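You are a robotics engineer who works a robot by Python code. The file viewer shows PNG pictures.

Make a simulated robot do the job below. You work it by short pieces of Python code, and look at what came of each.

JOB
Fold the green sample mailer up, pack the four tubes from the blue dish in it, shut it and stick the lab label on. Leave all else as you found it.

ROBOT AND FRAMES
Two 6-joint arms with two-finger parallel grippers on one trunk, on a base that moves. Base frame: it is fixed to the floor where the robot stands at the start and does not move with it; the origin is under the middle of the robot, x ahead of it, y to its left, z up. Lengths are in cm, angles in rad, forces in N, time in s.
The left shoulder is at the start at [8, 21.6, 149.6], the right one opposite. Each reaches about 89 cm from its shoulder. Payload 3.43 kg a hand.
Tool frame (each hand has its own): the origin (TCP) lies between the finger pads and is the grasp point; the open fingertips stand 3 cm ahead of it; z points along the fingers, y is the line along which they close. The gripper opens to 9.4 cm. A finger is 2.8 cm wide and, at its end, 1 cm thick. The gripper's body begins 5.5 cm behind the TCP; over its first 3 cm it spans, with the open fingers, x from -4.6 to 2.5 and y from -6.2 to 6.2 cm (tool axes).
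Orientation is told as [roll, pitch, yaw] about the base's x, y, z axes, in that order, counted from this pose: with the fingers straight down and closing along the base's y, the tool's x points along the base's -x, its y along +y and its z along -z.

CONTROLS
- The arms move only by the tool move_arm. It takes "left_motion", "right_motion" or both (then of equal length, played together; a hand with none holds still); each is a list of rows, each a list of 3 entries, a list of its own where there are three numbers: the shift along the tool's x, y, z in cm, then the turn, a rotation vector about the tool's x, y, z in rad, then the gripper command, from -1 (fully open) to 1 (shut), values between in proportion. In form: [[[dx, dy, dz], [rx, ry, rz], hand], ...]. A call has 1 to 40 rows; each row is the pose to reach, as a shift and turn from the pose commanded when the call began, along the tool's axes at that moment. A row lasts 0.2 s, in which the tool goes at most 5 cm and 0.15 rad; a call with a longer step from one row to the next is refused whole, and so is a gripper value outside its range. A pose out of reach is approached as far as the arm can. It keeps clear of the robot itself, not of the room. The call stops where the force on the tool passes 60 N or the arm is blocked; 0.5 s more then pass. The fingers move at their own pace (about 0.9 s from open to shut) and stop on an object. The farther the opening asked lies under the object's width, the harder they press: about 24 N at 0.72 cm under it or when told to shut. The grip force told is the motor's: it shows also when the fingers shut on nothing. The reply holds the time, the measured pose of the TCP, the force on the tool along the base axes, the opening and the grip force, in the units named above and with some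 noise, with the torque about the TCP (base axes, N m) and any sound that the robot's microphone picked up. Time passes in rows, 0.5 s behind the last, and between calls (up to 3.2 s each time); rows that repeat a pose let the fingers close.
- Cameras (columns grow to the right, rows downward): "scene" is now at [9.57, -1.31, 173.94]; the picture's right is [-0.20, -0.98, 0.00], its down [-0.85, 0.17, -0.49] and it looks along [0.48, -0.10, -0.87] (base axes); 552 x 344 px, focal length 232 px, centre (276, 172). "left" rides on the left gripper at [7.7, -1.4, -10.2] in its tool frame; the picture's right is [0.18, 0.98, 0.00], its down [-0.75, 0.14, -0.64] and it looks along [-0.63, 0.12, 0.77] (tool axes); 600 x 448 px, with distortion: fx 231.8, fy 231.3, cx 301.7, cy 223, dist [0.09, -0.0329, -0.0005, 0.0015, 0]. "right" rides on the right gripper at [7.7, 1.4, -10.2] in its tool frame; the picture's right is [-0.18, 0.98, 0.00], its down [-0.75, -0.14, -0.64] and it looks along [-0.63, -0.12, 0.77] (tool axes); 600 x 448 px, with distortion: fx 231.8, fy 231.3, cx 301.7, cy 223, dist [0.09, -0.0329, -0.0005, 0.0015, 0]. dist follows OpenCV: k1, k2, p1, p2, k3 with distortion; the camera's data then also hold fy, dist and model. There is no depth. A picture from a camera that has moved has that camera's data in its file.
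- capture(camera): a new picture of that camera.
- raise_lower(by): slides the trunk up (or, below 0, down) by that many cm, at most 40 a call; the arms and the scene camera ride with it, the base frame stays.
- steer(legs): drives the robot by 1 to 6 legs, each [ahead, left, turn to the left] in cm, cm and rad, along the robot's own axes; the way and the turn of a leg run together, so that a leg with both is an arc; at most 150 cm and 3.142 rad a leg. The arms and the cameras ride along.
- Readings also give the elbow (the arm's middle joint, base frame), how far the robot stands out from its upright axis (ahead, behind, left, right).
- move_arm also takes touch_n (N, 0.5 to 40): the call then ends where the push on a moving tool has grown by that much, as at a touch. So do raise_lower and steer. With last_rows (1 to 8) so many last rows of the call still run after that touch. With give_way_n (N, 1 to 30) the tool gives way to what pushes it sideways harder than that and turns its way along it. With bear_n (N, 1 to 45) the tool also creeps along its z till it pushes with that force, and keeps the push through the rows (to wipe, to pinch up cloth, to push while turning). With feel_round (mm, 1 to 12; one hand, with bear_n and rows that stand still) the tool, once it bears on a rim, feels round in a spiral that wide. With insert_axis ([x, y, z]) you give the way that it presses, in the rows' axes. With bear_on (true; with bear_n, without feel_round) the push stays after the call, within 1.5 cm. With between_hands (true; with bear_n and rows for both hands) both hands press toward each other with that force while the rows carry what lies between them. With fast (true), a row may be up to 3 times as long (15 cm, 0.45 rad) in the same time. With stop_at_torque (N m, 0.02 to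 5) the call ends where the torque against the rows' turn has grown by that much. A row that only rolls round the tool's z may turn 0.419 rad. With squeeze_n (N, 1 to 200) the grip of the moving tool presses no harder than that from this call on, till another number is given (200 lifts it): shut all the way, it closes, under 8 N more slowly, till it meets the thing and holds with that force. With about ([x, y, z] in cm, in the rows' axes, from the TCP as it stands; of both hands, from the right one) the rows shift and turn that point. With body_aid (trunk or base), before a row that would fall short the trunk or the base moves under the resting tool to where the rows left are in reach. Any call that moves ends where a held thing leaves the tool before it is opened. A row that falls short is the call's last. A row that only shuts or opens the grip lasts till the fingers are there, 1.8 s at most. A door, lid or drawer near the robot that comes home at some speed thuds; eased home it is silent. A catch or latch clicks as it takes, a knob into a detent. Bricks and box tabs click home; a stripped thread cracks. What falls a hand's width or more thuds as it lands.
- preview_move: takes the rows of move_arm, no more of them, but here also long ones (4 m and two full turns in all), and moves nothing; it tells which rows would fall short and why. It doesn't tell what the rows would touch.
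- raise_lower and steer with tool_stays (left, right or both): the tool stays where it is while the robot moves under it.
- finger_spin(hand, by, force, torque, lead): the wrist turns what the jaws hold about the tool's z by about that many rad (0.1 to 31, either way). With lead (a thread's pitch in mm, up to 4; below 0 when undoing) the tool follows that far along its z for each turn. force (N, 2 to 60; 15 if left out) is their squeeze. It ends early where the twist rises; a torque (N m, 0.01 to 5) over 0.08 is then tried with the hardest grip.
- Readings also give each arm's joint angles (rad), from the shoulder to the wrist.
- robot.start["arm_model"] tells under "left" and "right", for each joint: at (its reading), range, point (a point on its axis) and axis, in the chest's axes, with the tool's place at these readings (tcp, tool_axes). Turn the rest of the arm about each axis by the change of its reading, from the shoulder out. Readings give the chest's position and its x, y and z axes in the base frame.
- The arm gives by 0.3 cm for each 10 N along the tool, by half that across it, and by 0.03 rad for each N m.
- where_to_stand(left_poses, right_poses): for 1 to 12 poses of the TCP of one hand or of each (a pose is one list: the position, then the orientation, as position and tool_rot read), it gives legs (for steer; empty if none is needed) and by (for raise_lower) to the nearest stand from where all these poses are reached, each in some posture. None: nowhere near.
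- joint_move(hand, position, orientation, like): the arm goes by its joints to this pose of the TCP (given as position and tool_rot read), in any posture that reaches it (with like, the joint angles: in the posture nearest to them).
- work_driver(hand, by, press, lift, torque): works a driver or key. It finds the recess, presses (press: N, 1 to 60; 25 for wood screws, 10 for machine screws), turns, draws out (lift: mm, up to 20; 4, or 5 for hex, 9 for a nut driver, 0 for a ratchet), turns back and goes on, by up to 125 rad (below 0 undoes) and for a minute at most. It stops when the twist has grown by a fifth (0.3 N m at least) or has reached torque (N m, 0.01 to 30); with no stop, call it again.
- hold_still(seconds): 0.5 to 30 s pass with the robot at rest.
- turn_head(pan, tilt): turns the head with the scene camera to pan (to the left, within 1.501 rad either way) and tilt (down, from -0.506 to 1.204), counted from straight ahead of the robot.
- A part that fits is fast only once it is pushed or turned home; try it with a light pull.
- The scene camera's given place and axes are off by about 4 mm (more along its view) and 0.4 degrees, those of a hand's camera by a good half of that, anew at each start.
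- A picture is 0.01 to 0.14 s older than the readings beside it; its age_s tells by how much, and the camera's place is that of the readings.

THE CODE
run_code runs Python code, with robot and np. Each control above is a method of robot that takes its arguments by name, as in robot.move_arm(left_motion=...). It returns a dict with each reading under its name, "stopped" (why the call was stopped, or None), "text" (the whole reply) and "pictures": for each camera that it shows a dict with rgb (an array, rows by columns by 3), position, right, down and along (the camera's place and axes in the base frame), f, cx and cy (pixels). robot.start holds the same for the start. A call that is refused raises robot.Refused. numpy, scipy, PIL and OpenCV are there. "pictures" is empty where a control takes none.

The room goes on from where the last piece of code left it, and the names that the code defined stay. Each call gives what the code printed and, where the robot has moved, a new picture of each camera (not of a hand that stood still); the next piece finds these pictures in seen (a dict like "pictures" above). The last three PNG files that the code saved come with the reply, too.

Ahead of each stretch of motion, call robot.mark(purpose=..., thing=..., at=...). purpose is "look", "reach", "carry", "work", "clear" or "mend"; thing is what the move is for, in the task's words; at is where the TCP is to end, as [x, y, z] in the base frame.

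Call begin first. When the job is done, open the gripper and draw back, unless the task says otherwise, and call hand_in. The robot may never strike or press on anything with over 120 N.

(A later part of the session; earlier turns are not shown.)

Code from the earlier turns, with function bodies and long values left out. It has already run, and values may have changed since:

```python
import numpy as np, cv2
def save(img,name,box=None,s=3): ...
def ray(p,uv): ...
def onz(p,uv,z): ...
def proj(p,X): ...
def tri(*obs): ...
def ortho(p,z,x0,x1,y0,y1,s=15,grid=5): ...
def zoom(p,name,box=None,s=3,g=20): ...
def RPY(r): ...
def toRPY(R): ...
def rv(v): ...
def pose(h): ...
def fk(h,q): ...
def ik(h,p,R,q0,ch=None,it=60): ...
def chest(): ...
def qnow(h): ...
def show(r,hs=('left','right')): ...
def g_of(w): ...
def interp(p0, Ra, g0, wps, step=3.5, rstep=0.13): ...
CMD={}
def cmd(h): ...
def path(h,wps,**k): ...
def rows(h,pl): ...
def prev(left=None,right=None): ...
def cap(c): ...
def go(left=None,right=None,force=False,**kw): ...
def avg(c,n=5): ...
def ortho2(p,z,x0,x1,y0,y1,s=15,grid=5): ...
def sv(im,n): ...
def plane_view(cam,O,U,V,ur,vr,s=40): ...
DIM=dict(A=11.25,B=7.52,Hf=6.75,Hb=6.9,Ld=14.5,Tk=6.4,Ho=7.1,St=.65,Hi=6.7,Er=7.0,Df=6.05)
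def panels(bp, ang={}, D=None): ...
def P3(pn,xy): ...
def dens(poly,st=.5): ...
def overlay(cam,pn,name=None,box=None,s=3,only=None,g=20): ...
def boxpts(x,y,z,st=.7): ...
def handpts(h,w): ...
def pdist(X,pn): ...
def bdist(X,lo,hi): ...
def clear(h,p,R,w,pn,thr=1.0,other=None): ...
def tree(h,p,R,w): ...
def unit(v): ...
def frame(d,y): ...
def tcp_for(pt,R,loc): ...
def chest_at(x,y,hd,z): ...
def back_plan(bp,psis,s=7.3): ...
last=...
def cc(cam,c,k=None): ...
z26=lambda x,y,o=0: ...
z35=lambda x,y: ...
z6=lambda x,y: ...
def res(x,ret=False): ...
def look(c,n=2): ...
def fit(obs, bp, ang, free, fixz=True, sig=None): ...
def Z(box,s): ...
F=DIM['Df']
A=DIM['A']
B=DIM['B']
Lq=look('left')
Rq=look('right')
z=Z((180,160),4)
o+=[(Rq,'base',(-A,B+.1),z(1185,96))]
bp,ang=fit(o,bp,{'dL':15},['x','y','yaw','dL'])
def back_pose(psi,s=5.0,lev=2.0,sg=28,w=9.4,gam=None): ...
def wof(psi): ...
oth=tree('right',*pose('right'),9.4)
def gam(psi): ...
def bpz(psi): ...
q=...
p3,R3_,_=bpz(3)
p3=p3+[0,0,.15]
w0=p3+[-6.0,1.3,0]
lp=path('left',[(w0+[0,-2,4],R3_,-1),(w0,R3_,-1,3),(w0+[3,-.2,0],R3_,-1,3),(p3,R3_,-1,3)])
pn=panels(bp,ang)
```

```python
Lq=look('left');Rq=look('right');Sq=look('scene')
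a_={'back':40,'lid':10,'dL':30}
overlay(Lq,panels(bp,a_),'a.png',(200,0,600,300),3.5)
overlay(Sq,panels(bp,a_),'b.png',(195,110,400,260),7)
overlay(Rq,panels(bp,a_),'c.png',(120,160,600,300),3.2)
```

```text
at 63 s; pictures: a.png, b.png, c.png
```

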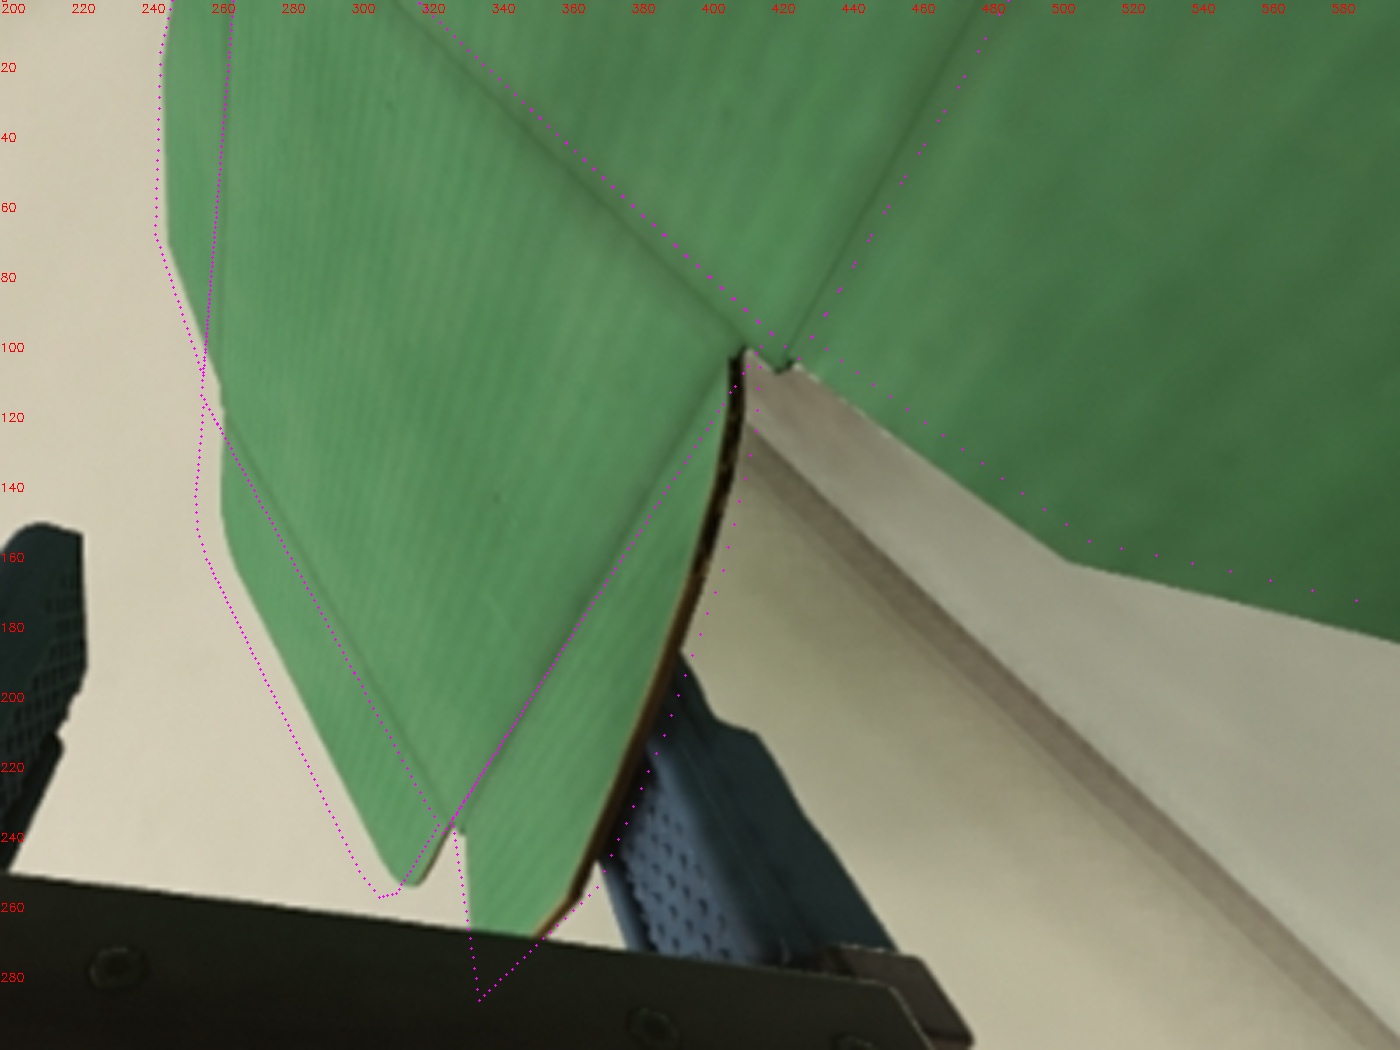

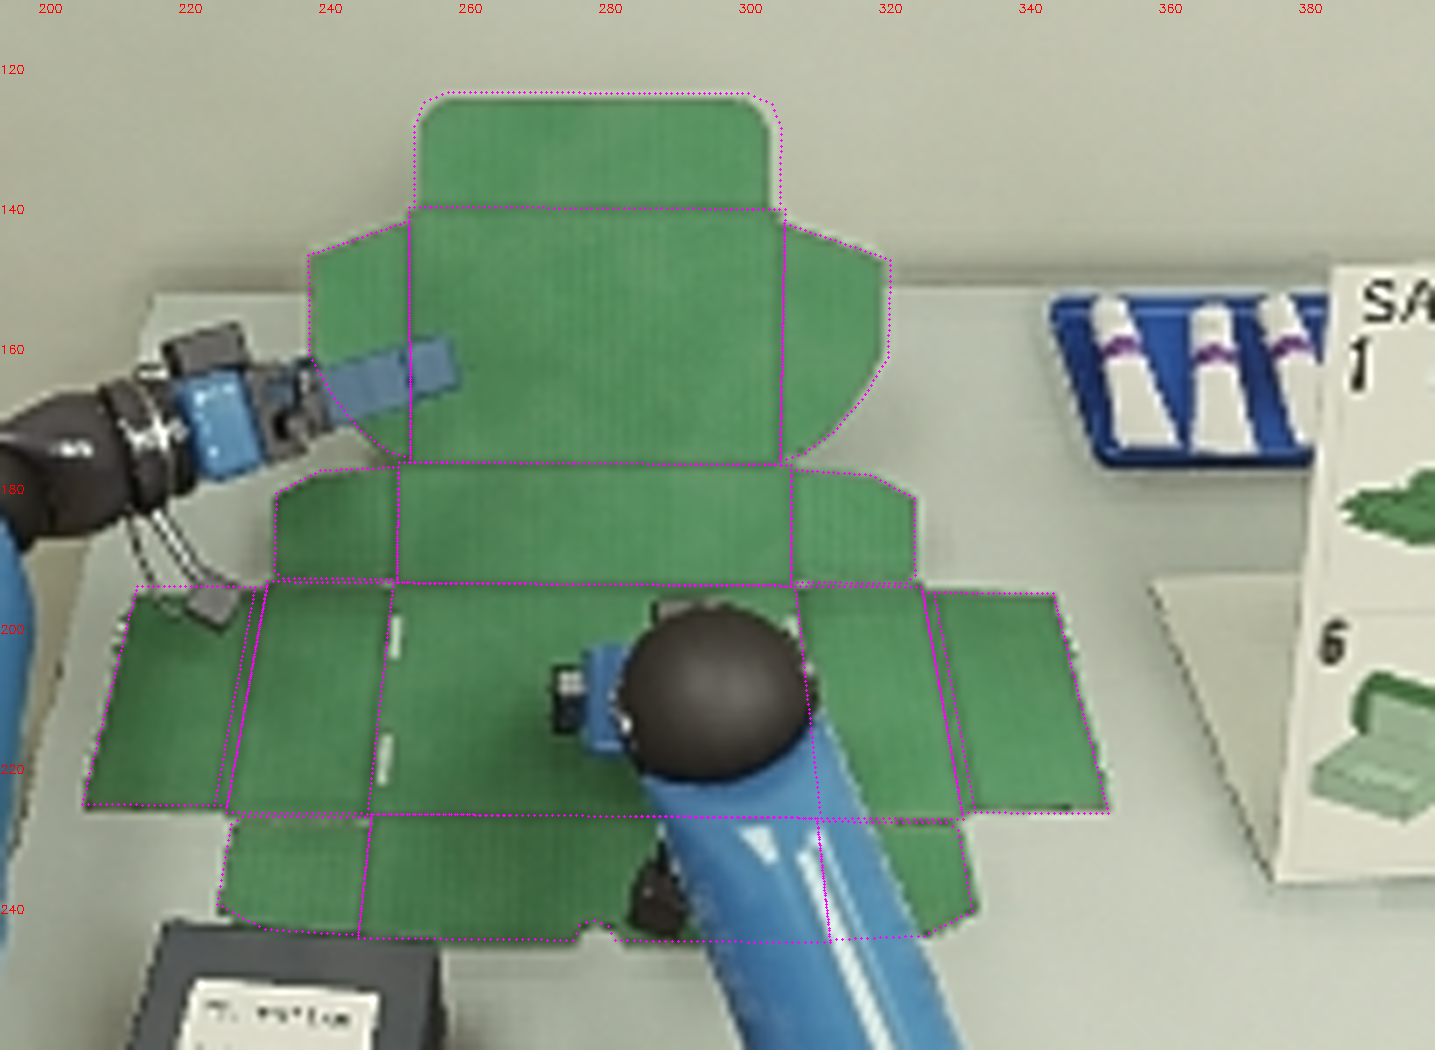

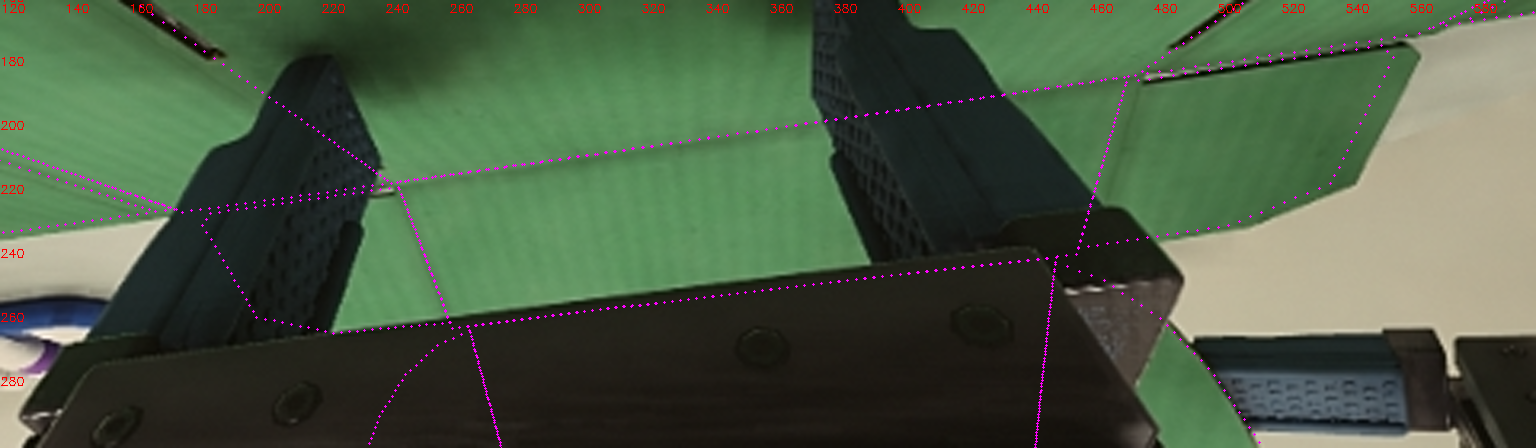

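```python
def sweep(psis): return path('left',[(*bpz(psi)[:2],g_of(wof(psi))) for psi in psis])
go(sweep(np.linspace(50,117,15)))
print(last['right_ft_force'],last['right_torque'])
Lq1=look('left');Rq1=look('right');Sq1=look('scene')
go(sweep(np.linspace(111,80,6)))
Lq=look('left');Rq=look('right');Sq=look('scene')
sv(np.vstack([overlay(Sq1,panels(bp,{'back':112,'lid':8,'dL':30}),None,(195,100,400,250),5),overlay(Sq,panels(bp,{'back':88,'lid':0,'dL':20}),None,(195,100,400,250),5)]),'a.png')
overlay(Rq1,panels(bp,{'back':112,'lid':8,'dL':30}),'b.png',(0,120,600,400),2.5)
overlay(Rq,panels(bp,{'back':88,'dL':20}),'c.png',(0,120,600,400),2.5)
```

```text
t 66.9 stopped None base [57.88, -57.09, 1.559] chest [57.66, -57.41, 133.57]
left [45.93, 2.77, 98.54] [0.748, -0.938, -0.136] F [-2.8, 1.3, 2.0] T [0.01, -0.07, 0.12] w 5.07 g 1.3 q [0.119, 0.148, 0.0, 1.824, 0.885, -1.258, -1.372]
>> left joints allow a turn about the tool's z of: [1.571, -4.363]
[3.9, 1.5, 17.5] [0.11, -0.07, -0.09]
t 68.5 stopped None base [57.89, -57.09, 1.557] chest [57.69, -57.37, 133.57]
left [46.64, 9.68, 101.4] [-0.498, -1.241, 0.936] F [-0.1, 0.4, 1.1] T [-0.01, 0.02, -0.01] w 7.16 g 0.3 q [0.162, 0.468, 0.0, 1.349, 1.22, -1.393, -1.091]
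>> left joints allow a turn about the tool's z of: [1.92, -4.014]
at 69 s; pictures: scene, left, a.png, b.png, c.png
```

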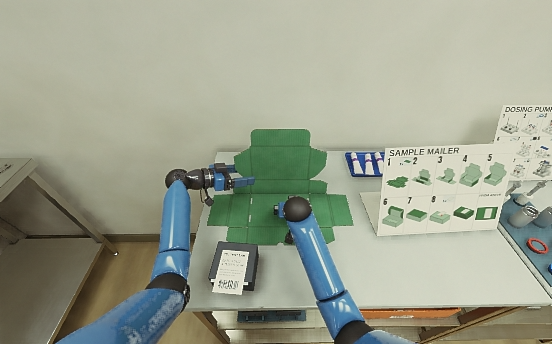

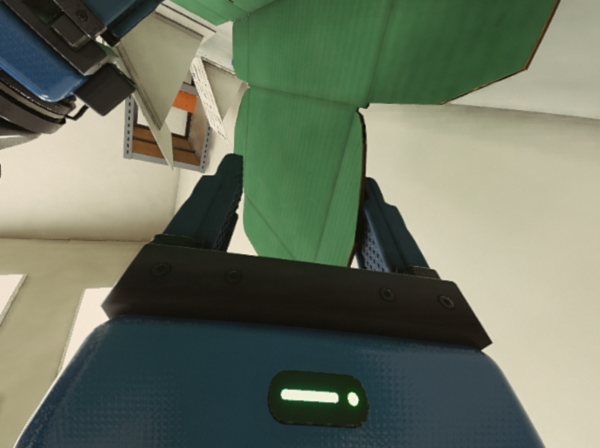

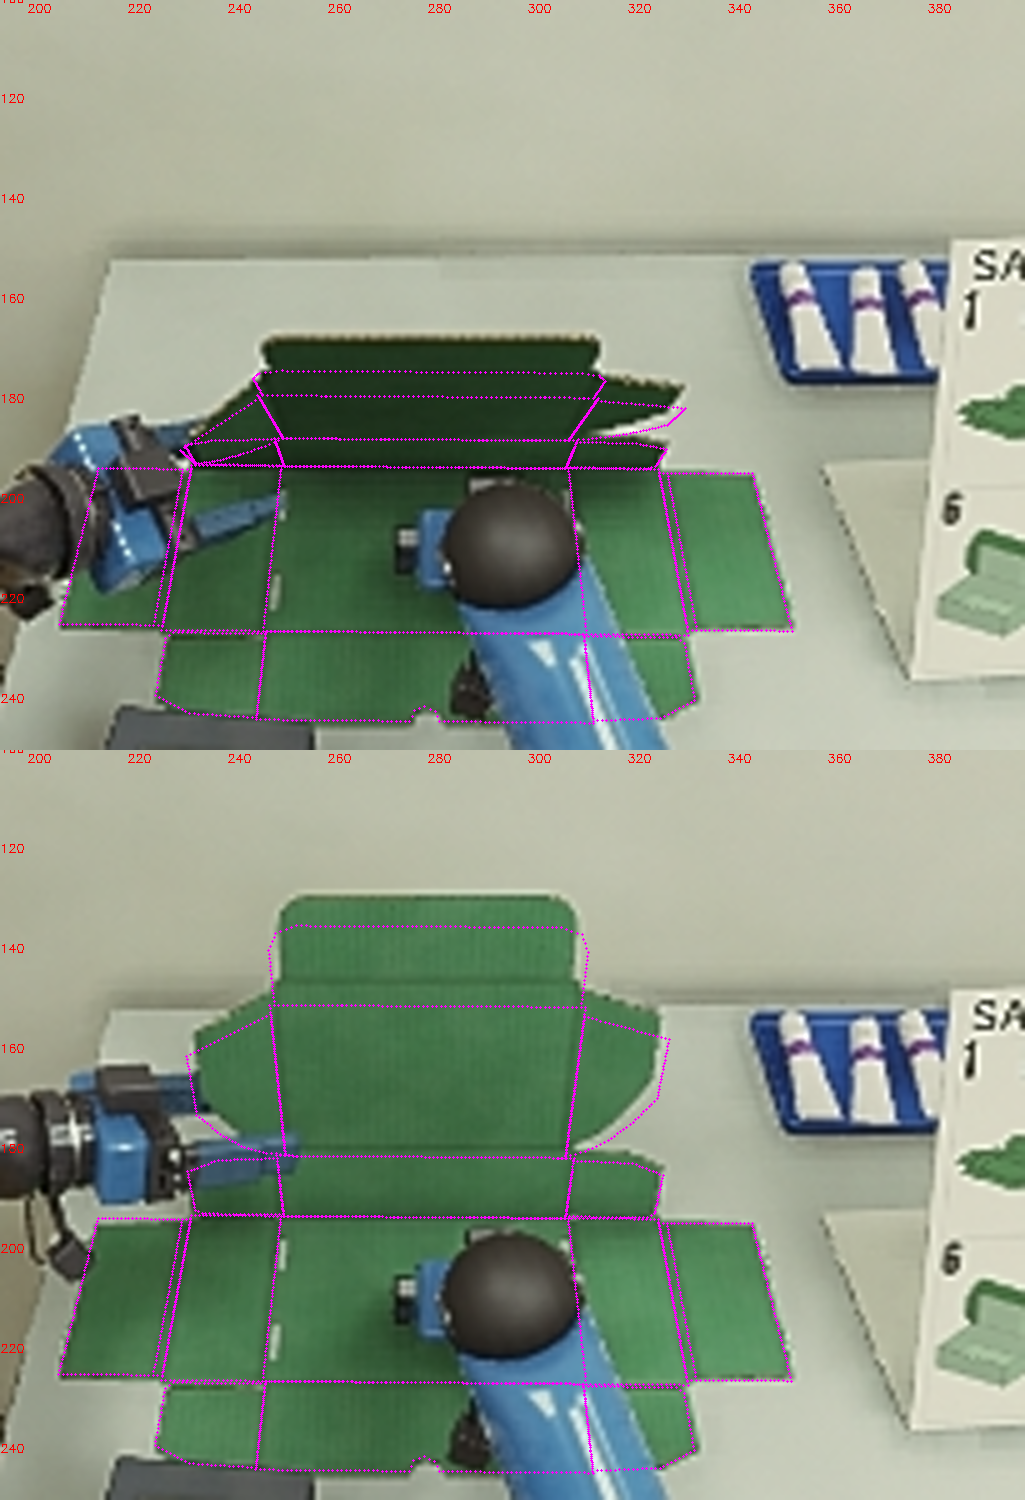

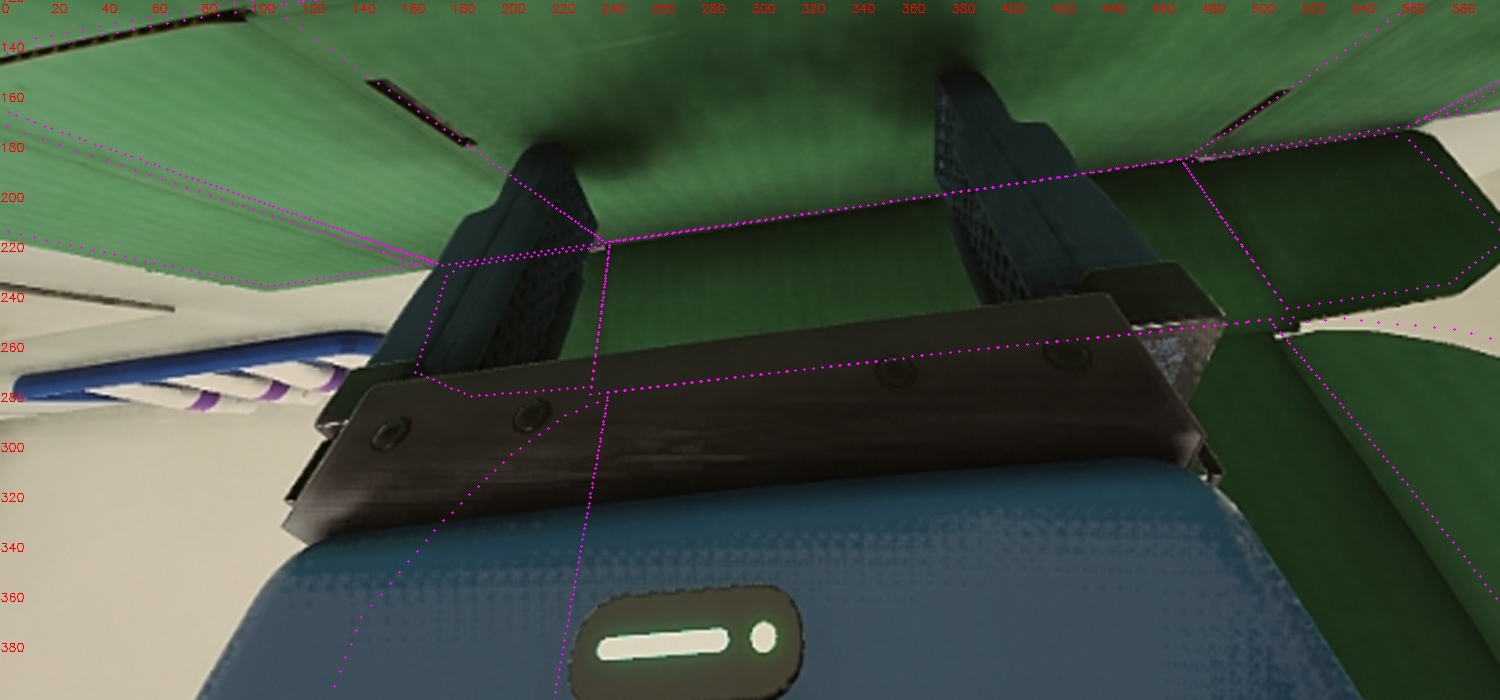

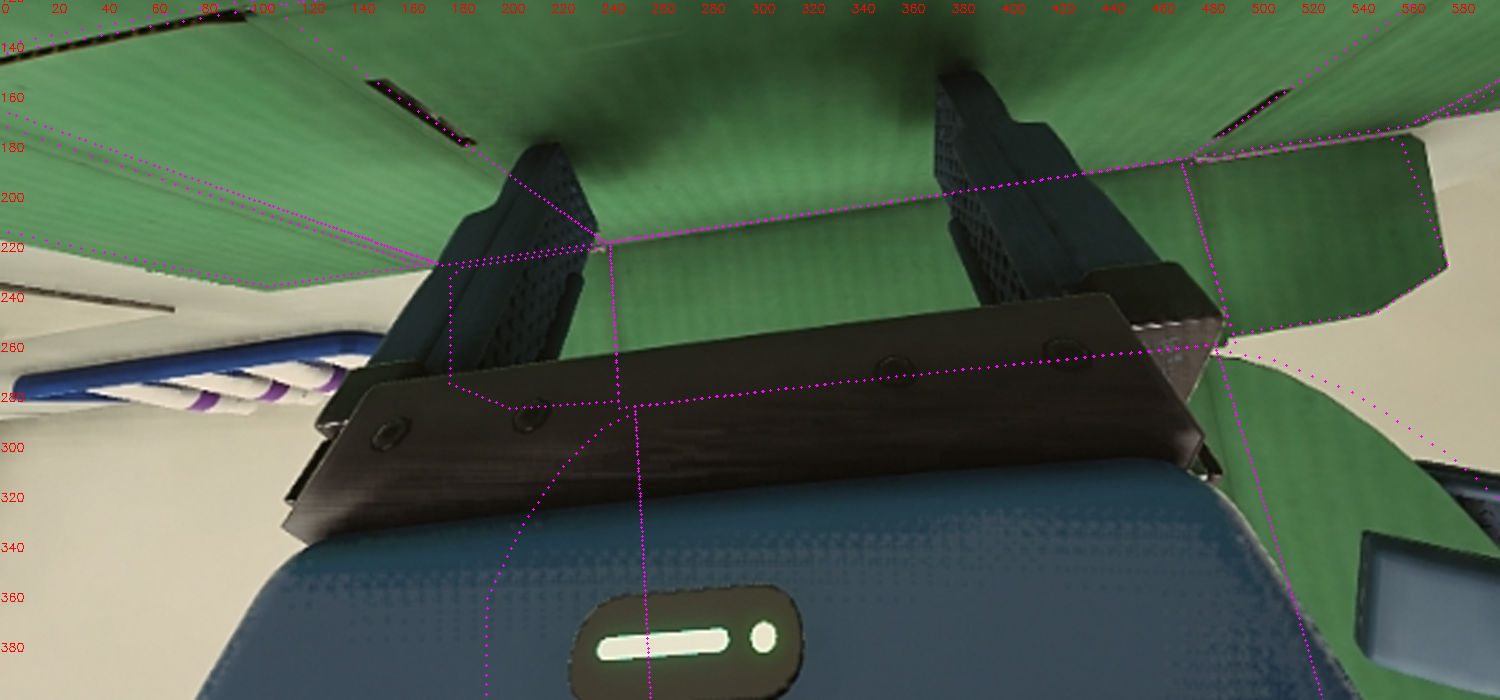

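```python
a_={'back':86,'lid':-8,'dL':25}
overlay(Lq,panels(bp,a_),'a.png',(200,0,600,300),3.6)
overlay(Sq,panels(bp,a_),'b.png',(200,115,360,250),9)
```

```text
at 69 s; pictures: a.png, b.png
```

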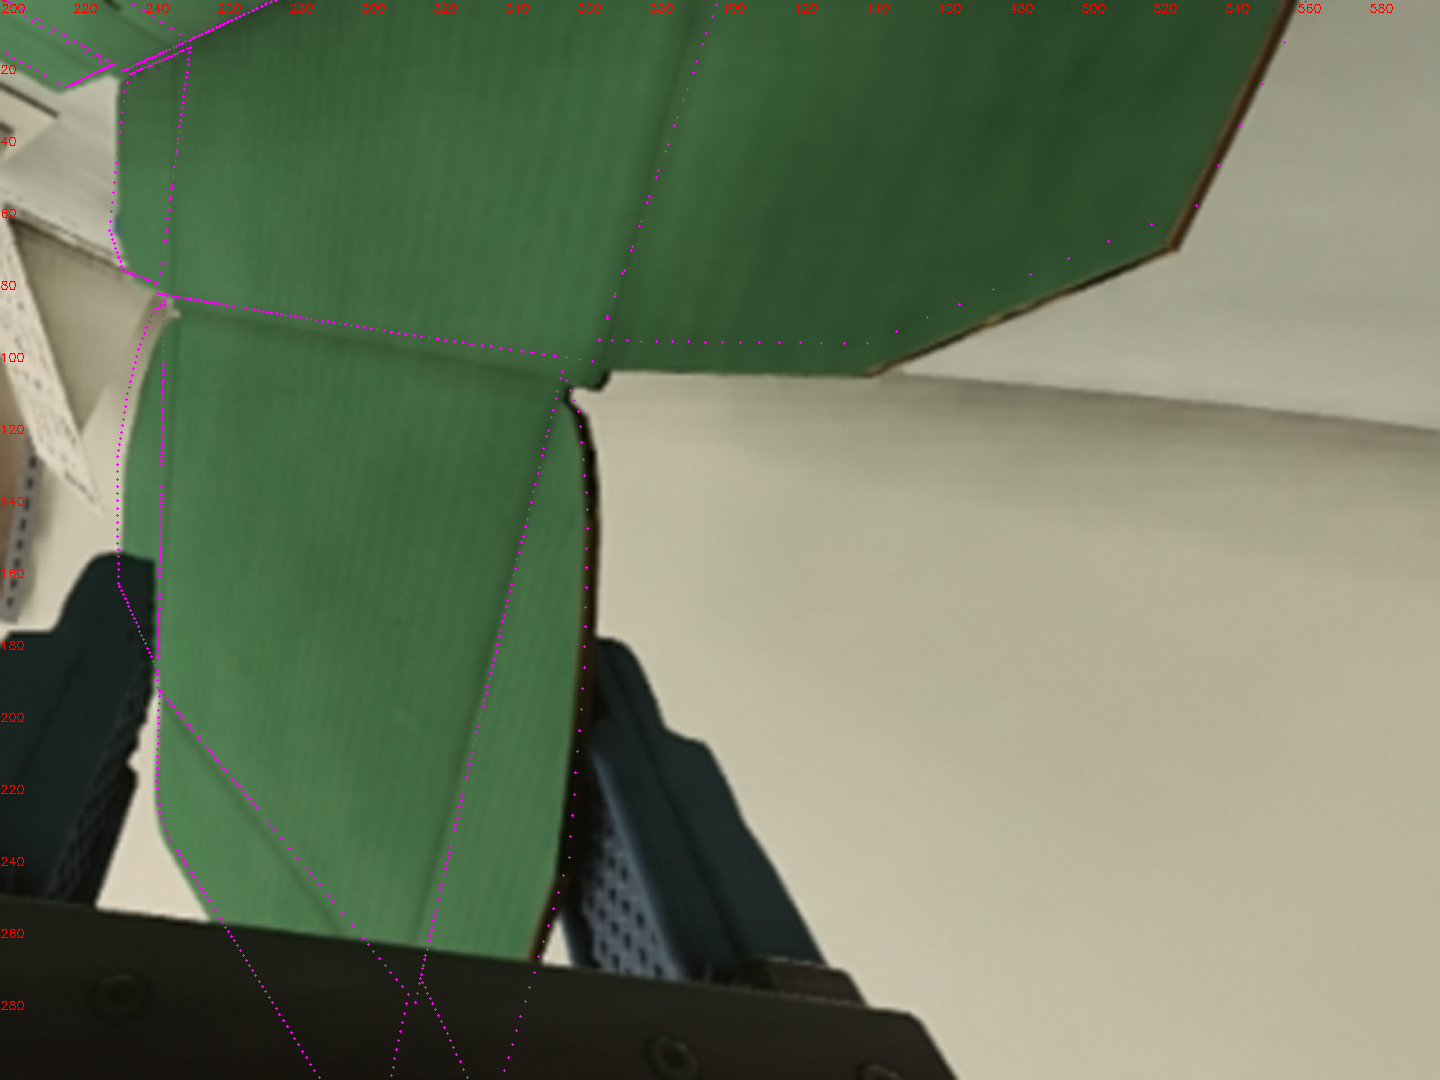

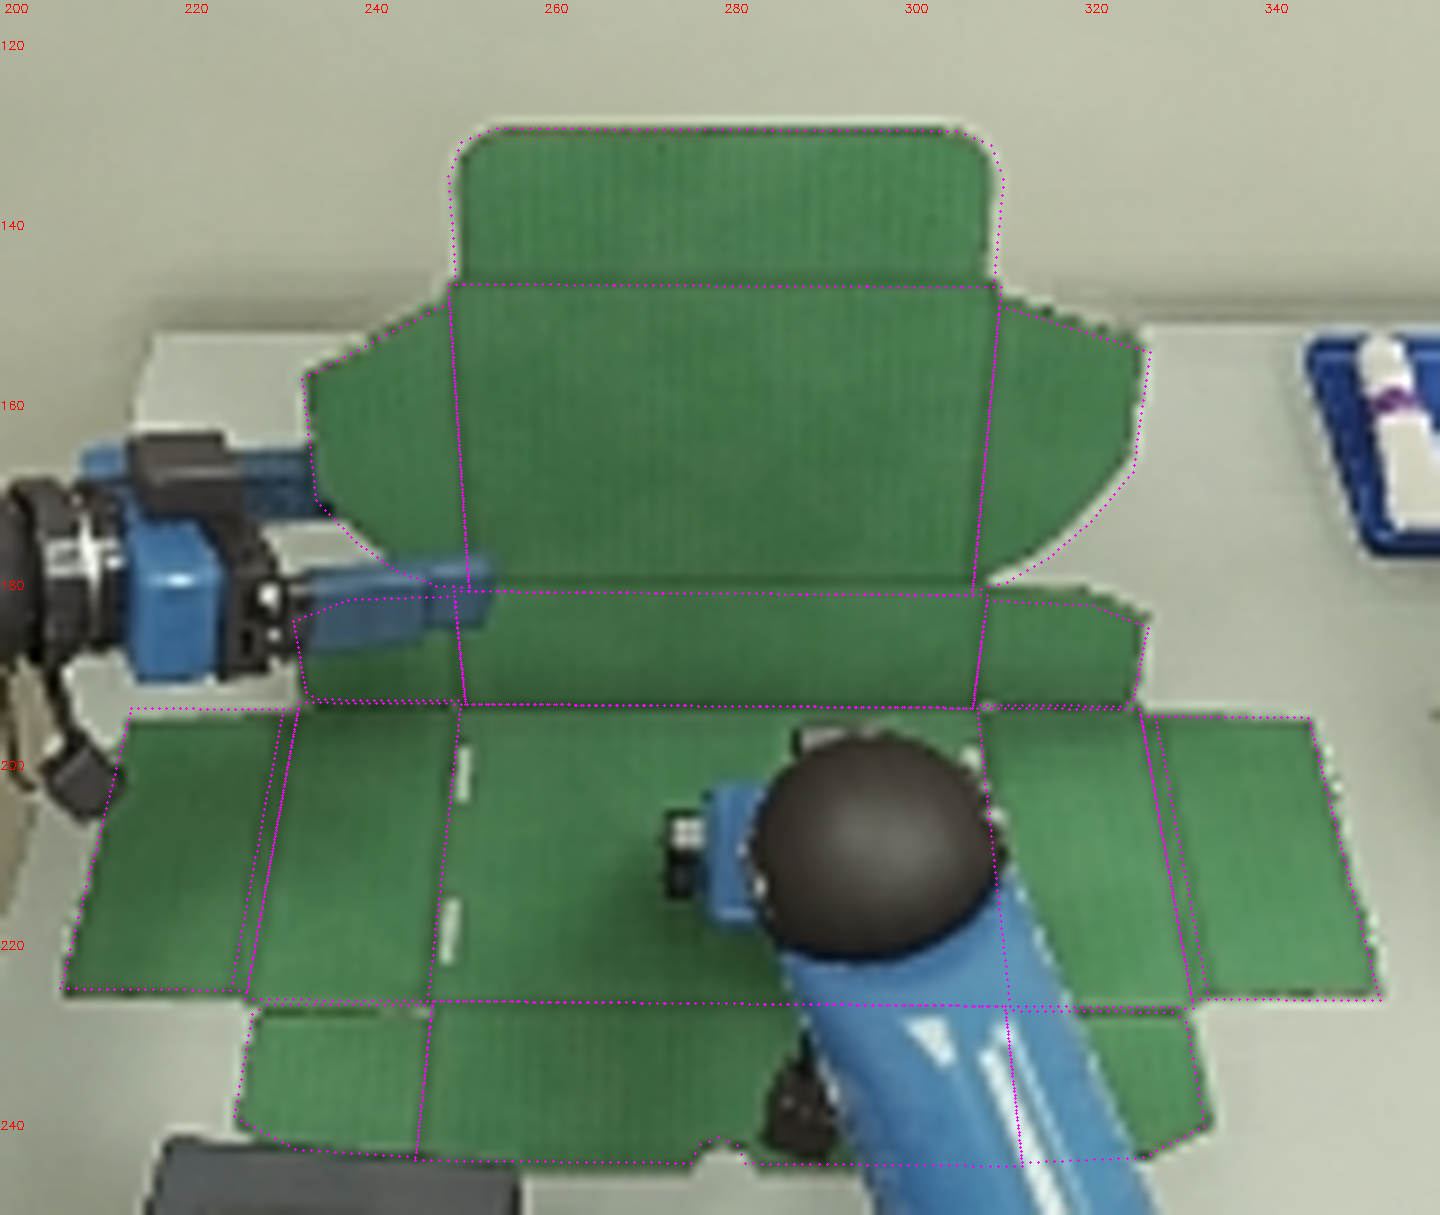

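```python
go(sweep([74,68]))
Lq=look('left');Rq=look('right');Sq=look('scene')
a_={'back':84,'lid':-10,'dL':20}
overlay(Lq,panels(bp,a_),'a.png',(150,0,600,300),3.3)
overlay(Sq,panels(bp,a_),'b.png',(200,115,360,250),9)
overlay(Rq,panels(bp,a_),'c.png',(400,140,600,380),5)
```

```text
t 69.6 stopped None base [57.89, -57.09, 1.557] chest [57.7, -57.41, 133.57]
left [47.07, 11.79, 101.36] [-1.015, -1.169, 1.473] F [0.2, -0.1, 0.3] T [-0.01, 0.03, -0.02] w 8.48 g 0.1 q [0.155, 0.518, 0.0, 1.216, 1.312, -1.337, -0.995]
>> left joints allow a turn about the tool's z of: [1.92, -4.014]
at 70 s; pictures: scene, left, a.png, b.png, c.png
```

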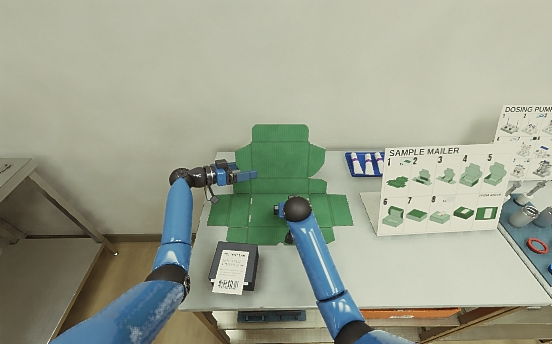

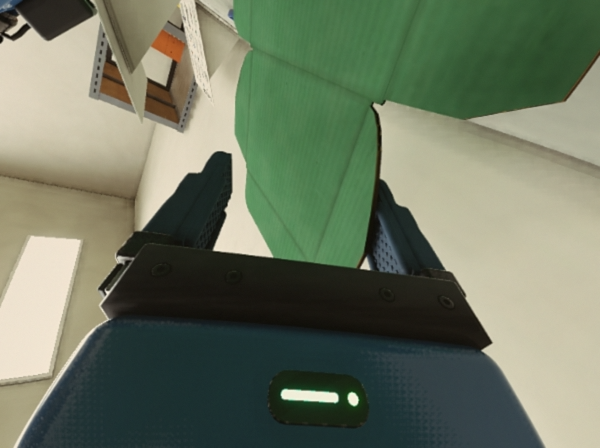

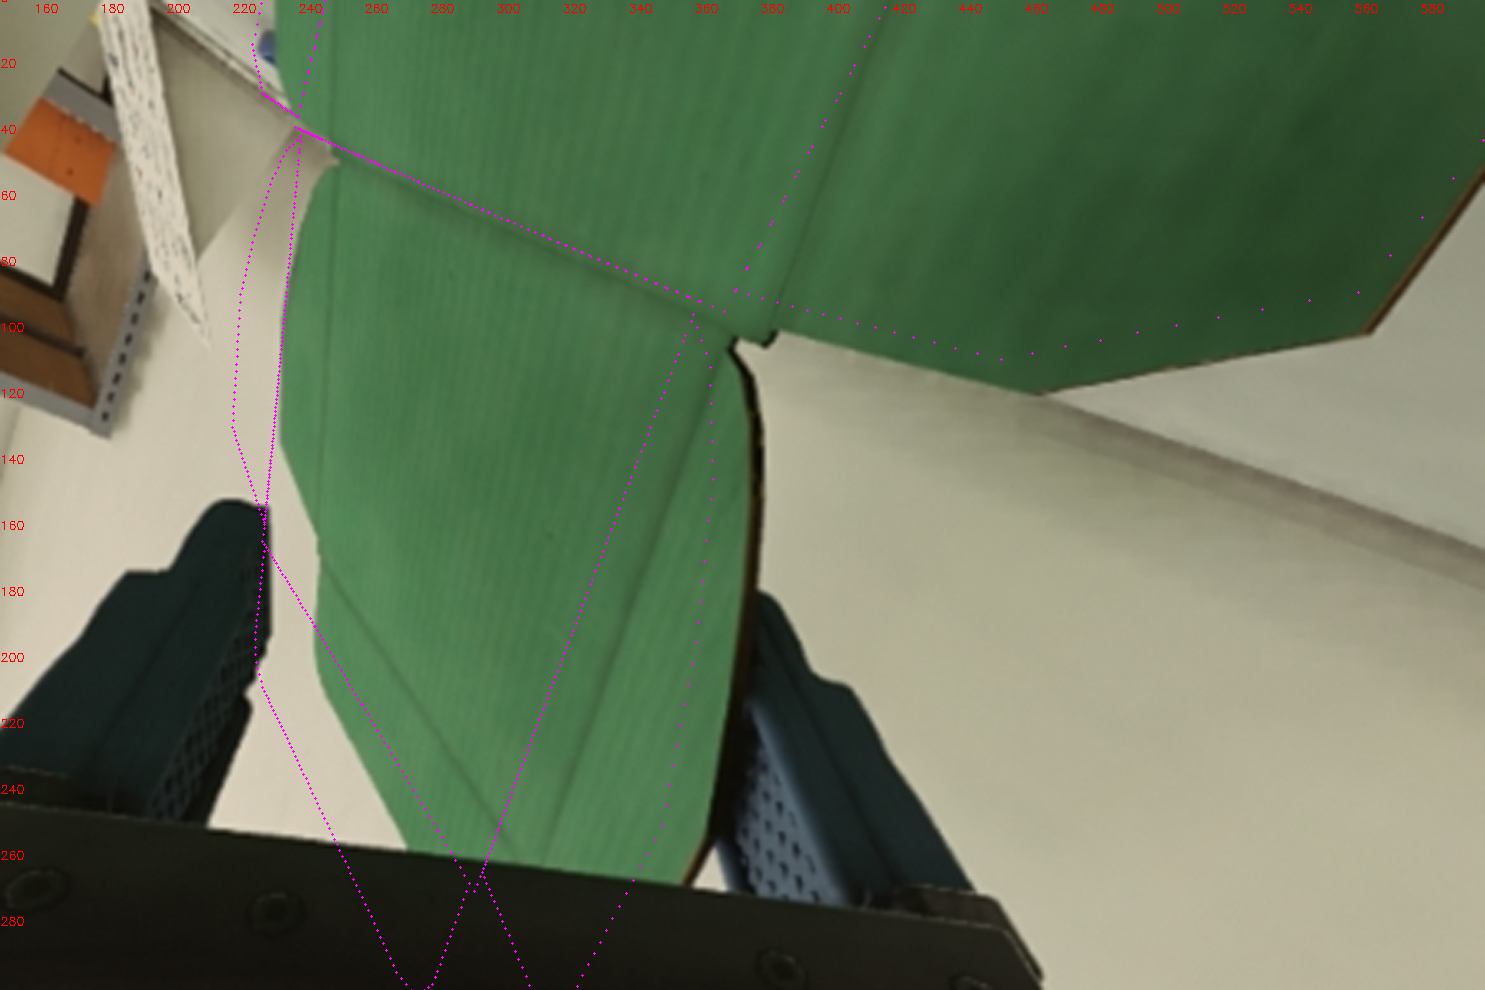

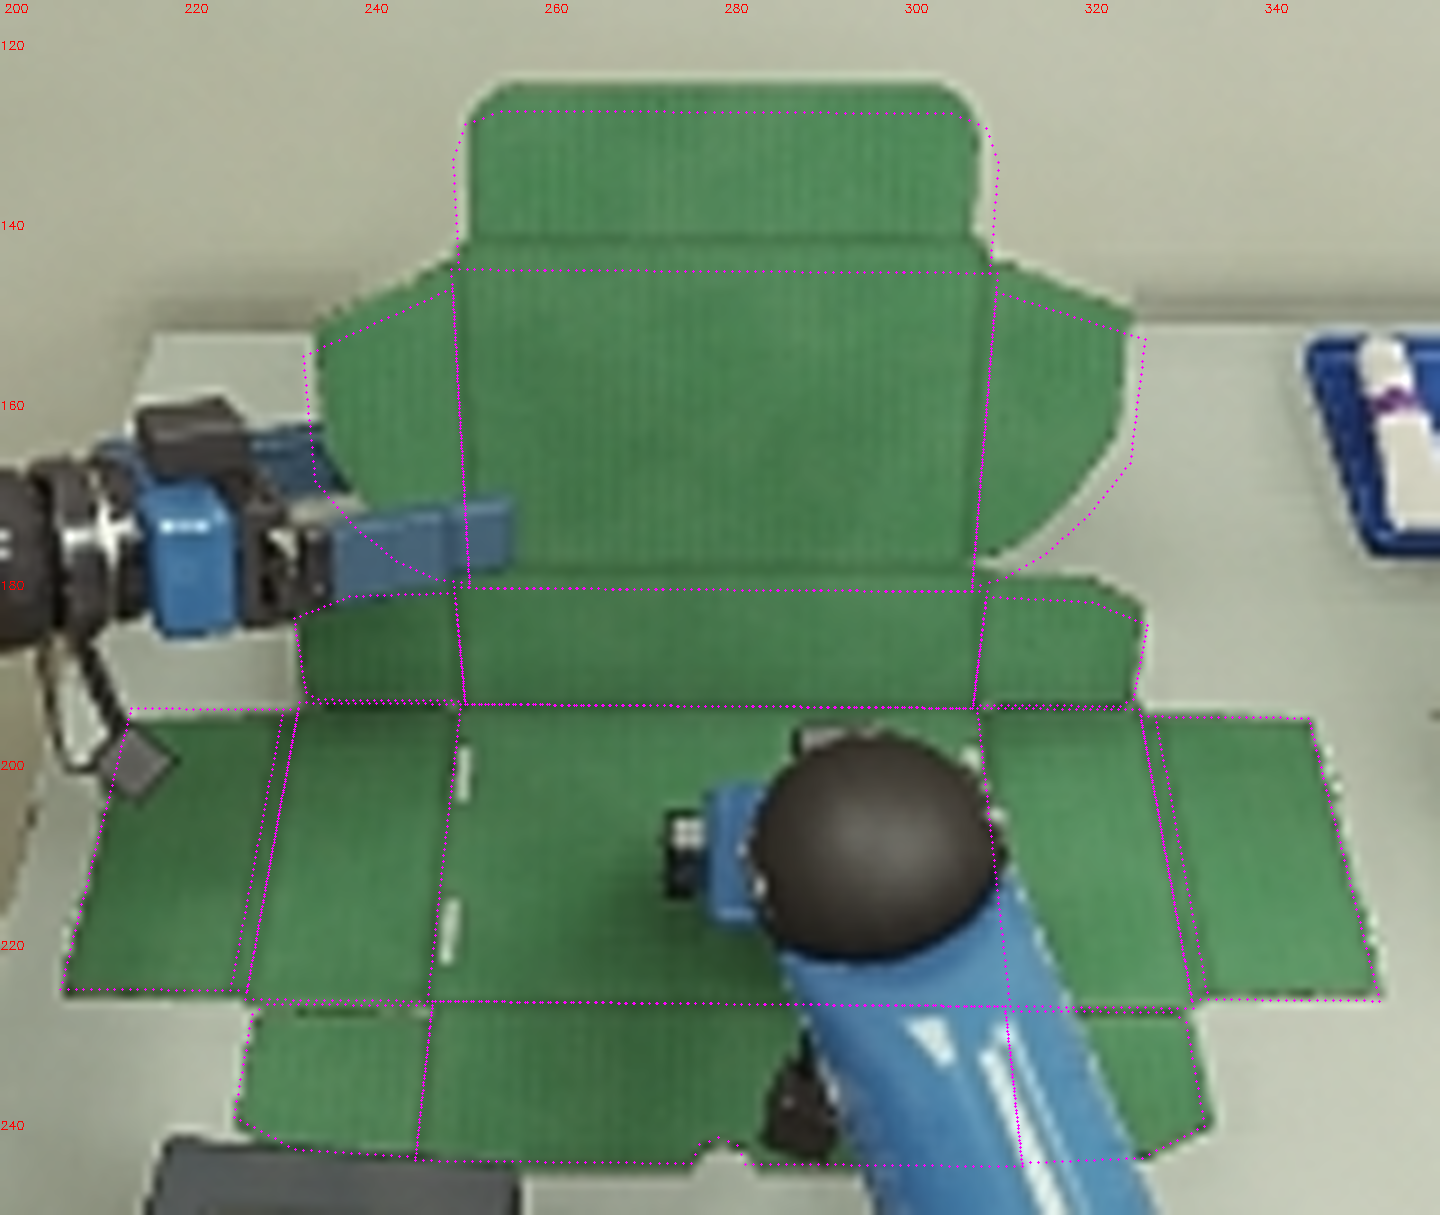

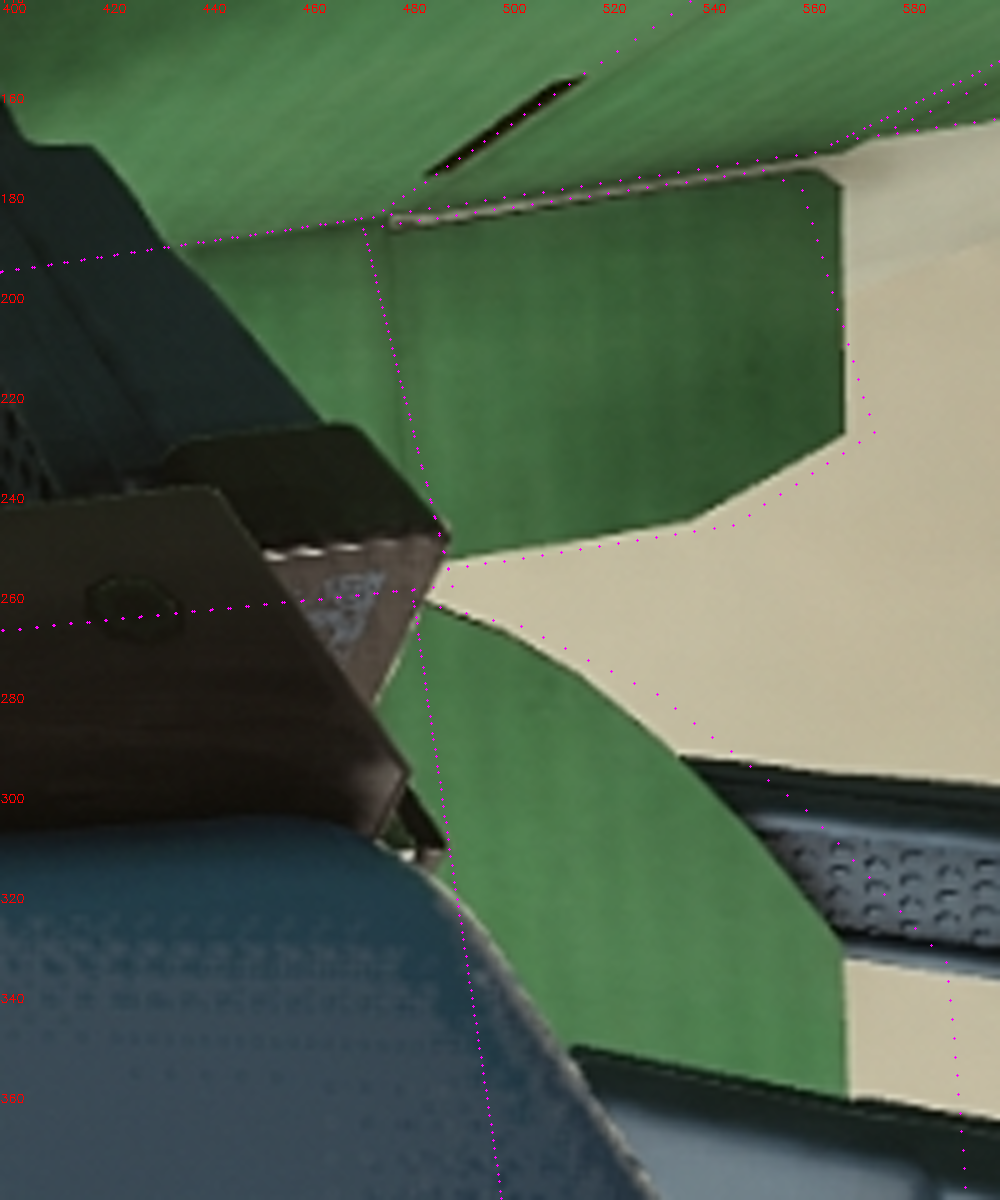

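```python
DIM['h']=0.0;DIM['ea']=.2
def panels(bp,ang={},D=None):
    D=D or DIM;A,B=D['A'],D['B'];out={};h=ang.get('h',D['h'])
    Rb=rv([0,0,bp[3]]);
    if len(bp)>4: Rb=Rb@rv([bp[4],bp[5],0])
    out['base']=(Rb,np.array(bp[:3],float),np.array([[-A,-B],[A,-B],[A,B],[-A,B]]))
    def add(n,par,o,th,poly):
        Rp,tp,_=out[par];Rn=Rp@rv([0,0,th])@rv([np.radians(ang.get(n,0)),0,0])
        out[n]=(Rn,tp+Rp@np.array([o[0],o[1],h])-Rn[:,2]*h,np.array(poly,float))
    a=A-ang.get('ea',D['ea'])
    add('front','base',(0,-B),np.pi,[[-a,0],[a,0],[a,D['Hf']],[1,D['Hf']],[.7,D['Hf']-.75],[0,D['Hf']-1.05],[-.7,D['Hf']-.75],[-1,D['Hf']],[-a,D['Hf']]])
    add('back','base',(0,B),0,[[-a,0],[a,0],[a,D['Hb']],[-a,D['Hb']]])
    l=A-.85
    add('lid','back',(0,D['Hb']),0,[[-l,0],[l,0],[l,D['Ld']],[-l,D['Ld']]])
    k=A-1.2;T=D['Tk']
    add('tuck','lid',(0,D['Ld']),0,[[-k,0],[k,0],[k,T-1.9],[k-.55,T-.55],[k-1.9,T],[-k+1.9,T],[-k+.55,T-.55],[-k,T-1.9]])
    for s,n in((1,'R'),(-1,'L')):
        E=D['Er'];F=D['Df']
        ear=np.array([[.2,0],[6.6,0],[6.35,E-2.5],[5.05,E],[.65,E],[.2,E-.5]])
        add('eb'+n,'back',(s*a,0),-s*np.pi/2,ear*[-s,1])
        add('ef'+n,'front',(-s*a,0),s*np.pi/2,ear*[s,1])
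        add('d'+n,'lid',(s*l,0),-s*np.pi/2,np.array([[.2,0],[.55,1.4],[1.7,3],[3.6,4.65],[6.2,F],[11.7,F],[13.7,0]])*[-s,1])
        add('o'+n,'base',(s*A,0),-s*np.pi/2,[[-B,0],[B,0],[B,D['Ho']],[-B,D['Ho']]])
        b=B-.4
        add('s'+n,'o'+n,(0,D['Ho']),0,[[-b,0],[b,0],[b,D['St']],[-b,D['St']]])
        add('i'+n,'s'+n,(0,D['St']),0,[[-b,0],[b,0],[b,D['Hi']],[-b,D['Hi']]])
    return out
zl=Z((150,0),3.3);zs=Z((200,115),9);zr=Z((400,140),5);Ld=DIM['Ld'];Hb=DIM['Hb'];Hi=DIM['Hi']
o=[(Lq,'back',(-A+.2,Hb),zl(767,343)),(Lq,'ebL',(6.35,4.5),zl(1040,393)),(Lq,'ebL',(5.05,7),zl(1366,331)),(Lq,'lid',(A-.85,0),zl(338,163)),(Lq,'dR',(-11.7,F),zl(280,440)),(Lq,'tuck',(A-1.2,0),zl(319,568)),
(Rq,'ebL',(6.35,4.5),zr(697,518)),(Rq,'ebL',(5.05,7),zr(846,433)),(Rq,'ebL',(.65,7),zr(842,187)),(Rq,'dL',(6.2,F),zr(843,943)),(Rq,'base',(-A,B+.1),zr(390,220)),
(Sq,'dR',(-11.7,F),zs(1135,317)),(Sq,'dL',(11.7,F),zs(316,328)),(Sq,'lid',(A-.85,Ld),zs(985,243)),(Sq,'lid',(-A+.85,Ld),zs(460,243)),(Sq,'iR',(B-.4,Hi),zs(1378,997)),(Sq,'iR',(-B+.4,Hi),zs(1312,718)),(Sq,'iL',(-B+.4,Hi),zs(63,995)),(Sq,'iL',(B-.4,Hi),zs(132,718)),(Sq,'ebR',(-5.05,7),zs(1142,608))]
bp,ang=fit(o,bp,{'back':76,'lid':-10,'dL':20,'h':.1},['x','y','yaw','back','lid','dL','dR','ebL','h'])
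print(ang['h'])
```

```text
fit [60.092  4.488 88.218 -0.021  0.     0.   ] {'back': 72.3, 'lid': -2.7, 'dL': 18.0, 'h': 0.3, 'dR': 1.2, 'ebL': 2.2} res [1.6 1.8 0.4 2.5 0.1 4.2 2.5 1.7 2.4 2.6 2.  0.6 1.1 0.3 0.6 0.7 0.5 0.6
 0.5 0.1]
0.25547958444739327
at 70 s; pictures: none, as the robot has not moved
```

```python
DIM['h']=.2;ang.pop('h')
def wof(psi): return float(np.interp(psi,[60,125],[9.4,3]))
def gam(psi): return float(np.interp(psi,[0,12,90,135],[47,44,-20,-52]))
def bpz(psi): return back_pose(psi,s=float(np.interp(psi,[70,130],[5,4.3])),w=wof(psi),gam=gam(psi),lev=float(np.interp(psi,[50,110],[1.8,2.9])))
p,Rr=pose('right');cl=np.array([1.4,0,3]);c=p+Rr@cl;Rh2=RPY([0,-.79,np.pi/2]);ph2=tcp_for(c,Rh2,cl)
q,e,pts=ik('right',ph2,Rh2,qnow('right'));print(q.round(2),e,pts[2],clear('right',ph2,Rh2,9.4,panels(bp,{'back':130,'lid':5}),2.5))
oth=tree('right',ph2,Rh2,9.4);q=qnow('left')
for psi in (70,90,110,120,130,136):
    p_,R_,pn_=bpz(psi);q,e,pts=ik('left',p_,R_,q);print(psi,p_.round(1),q.round(2),round(e,2),pts[2].round(0),clear('left',p_,R_,wof(psi),pn_,1.5,other=oth))
```

```text
[-0.42  0.13  1.8  -0.3  -1.2   0.4 ] 0.007581158244484402 [ 76.146 -42.091  98.136] ['f+/base 0.0', 'f+/table 0.3', 'f-/base 0.0', 'f-/oR 1.8', 'f-/table 0.3', 'body/lid 1.8', 'body/tuck 1.8', 'body/dR 1.8', 'cam/table 2.3']
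70 [ 46.8  11.1 101.7] [ 0.16  0.5   1.27  1.29 -1.35 -1.  ] 0.01 [ 33. -29. 104.] ['f+/dL 0.3']
90 [ 46.1   7.4 101.1] [ 0.17  0.38  1.51  1.13 -1.4  -1.15] 0.0 [ 34. -32. 101.] ['f+/dL 0.3']
110 [45.6  4.  99.4] [ 0.15  0.22  1.73  0.99 -1.31 -1.34] 0.02 [ 35. -38.  99.] ['f+/dL 0.3']
120 [45.5  2.6 98.2] [ 0.13  0.13  1.82  0.92 -1.21 -1.44] 0.0 [ 35. -41.  98.] ['f+/dL 0.3', 'body/dL 1.4']
130 [45.6  1.2 96.7] [ 0.1   0.03  1.87  0.86 -1.05 -1.54] 0.01 [ 36. -44.  97.] ['f+/dL 0.3', 'body/dL 0.9', 'body/disp 2.3']
136 [45.7  0.4 95.6] [ 0.07 -0.03  1.89  0.85 -0.93 -1.62] 0.0 [ 36. -47.  97.] ['f+/dL 0.3', 'body/dL 0.8', 'body/disp 0.5', 'cam/table 1.1']
at 70 s; pictures: none, as the robot has not moved
```

```python
def gam(psi): return float(np.interp(psi,[0,12,90,135],[47,44,-20,-56]))
print(clear('left',*bpz(134)[:2],3,bpz(134)[2],1.5,other=oth))
robot.mark(purpose='work',thing='green sample mailer (hold the base down)',at=ph2.tolist())
CMD.pop('right',None);p,Rr=pose('right');c=p+Rr@cl
rp=[(tcp_for(c,rv([a,0,0])@Rr,cl),rv([a,0,0])@Rr,-1) for a in np.linspace(0,.17,4)[1:]]
go(None,rp,bear_n=16,insert_axis=(Rr.T@[0,0,-1.]).round(4).tolist(),bear_on=True)
robot.mark(purpose='work',thing='green sample mailer (fold the back wall up)',at=bpz(134)[0].tolist())
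go(sweep(np.r_[np.linspace(73,134,14),134]))
Rq1=look('right');Sq1=look('scene');Lq1=look('left')
go(sweep(np.linspace(128,72,11)))
Lq=look('left');Rq=look('right');Sq=look('scene')
sv(np.vstack([overlay(Sq1,panels(bp,{'back':128,'lid':8,'dL':30}),None,(195,100,400,250),5),overlay(Sq,panels(bp,{'back':86,'lid':0,'dL':20}),None,(195,100,400,250),5)]),'a.png')
overlay(Lq,panels(bp,{'back':86,'dL':20}),'b.png',(150,0,600,300),3.3)
overlay(Rq,panels(bp,{'back':86,'dL':20}),'c.png',(0,120,600,400),2.5)
```

```text
['f+/dL 0.3', 'body/dL 0.7', 'body/disp 1.1']
t 70.6 stopped None base [57.88, -57.09, 1.557] chest [57.69, -57.4, 133.57]
right [63.93, 1.03, 91.51] [0.001, -0.786, 1.565] F [1.8, 0.2, 15.0] T [0.21, -0.01, -0.1] w 9.4 g 0.0 q [-0.419, 0.127, 0.0, 1.799, -0.304, -1.201, 0.408]
>> right joints allow a turn about the tool's z of: [2.618, -3.316]
t 73.9 stopped None base [57.88, -57.09, 1.559] chest [57.67, -57.38, 133.58]
left [45.82, 0.54, 96.32] [0.992, -0.749, -0.183] F [-2.0, 0.8, 2.7] T [0.02, -0.03, 0.06] w 3.11 g 1.3 q [0.045, -0.021, 0.0, 1.934, 0.714, -0.974, -1.471]
>> left joints allow a turn about the tool's z of: [1.396, -4.363]
t 76.4 stopped None base [57.89, -57.09, 1.557] chest [57.7, -57.35, 133.57]
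left [46.68, 10.73, 101.86] [-0.874, -1.207, 1.326] F [0.1, 0.3, -0.5] T [-0.01, -0.01, 0.01] w 8.24 g 0.1 q [0.164, 0.49, 0.0, 1.29, 1.283, -1.363, -1.016]
>> left joints allow a turn about the tool's z of: [1.92, -4.014]
at 76 s; pictures: scene, right, left, a.png, b.png, c.png
```

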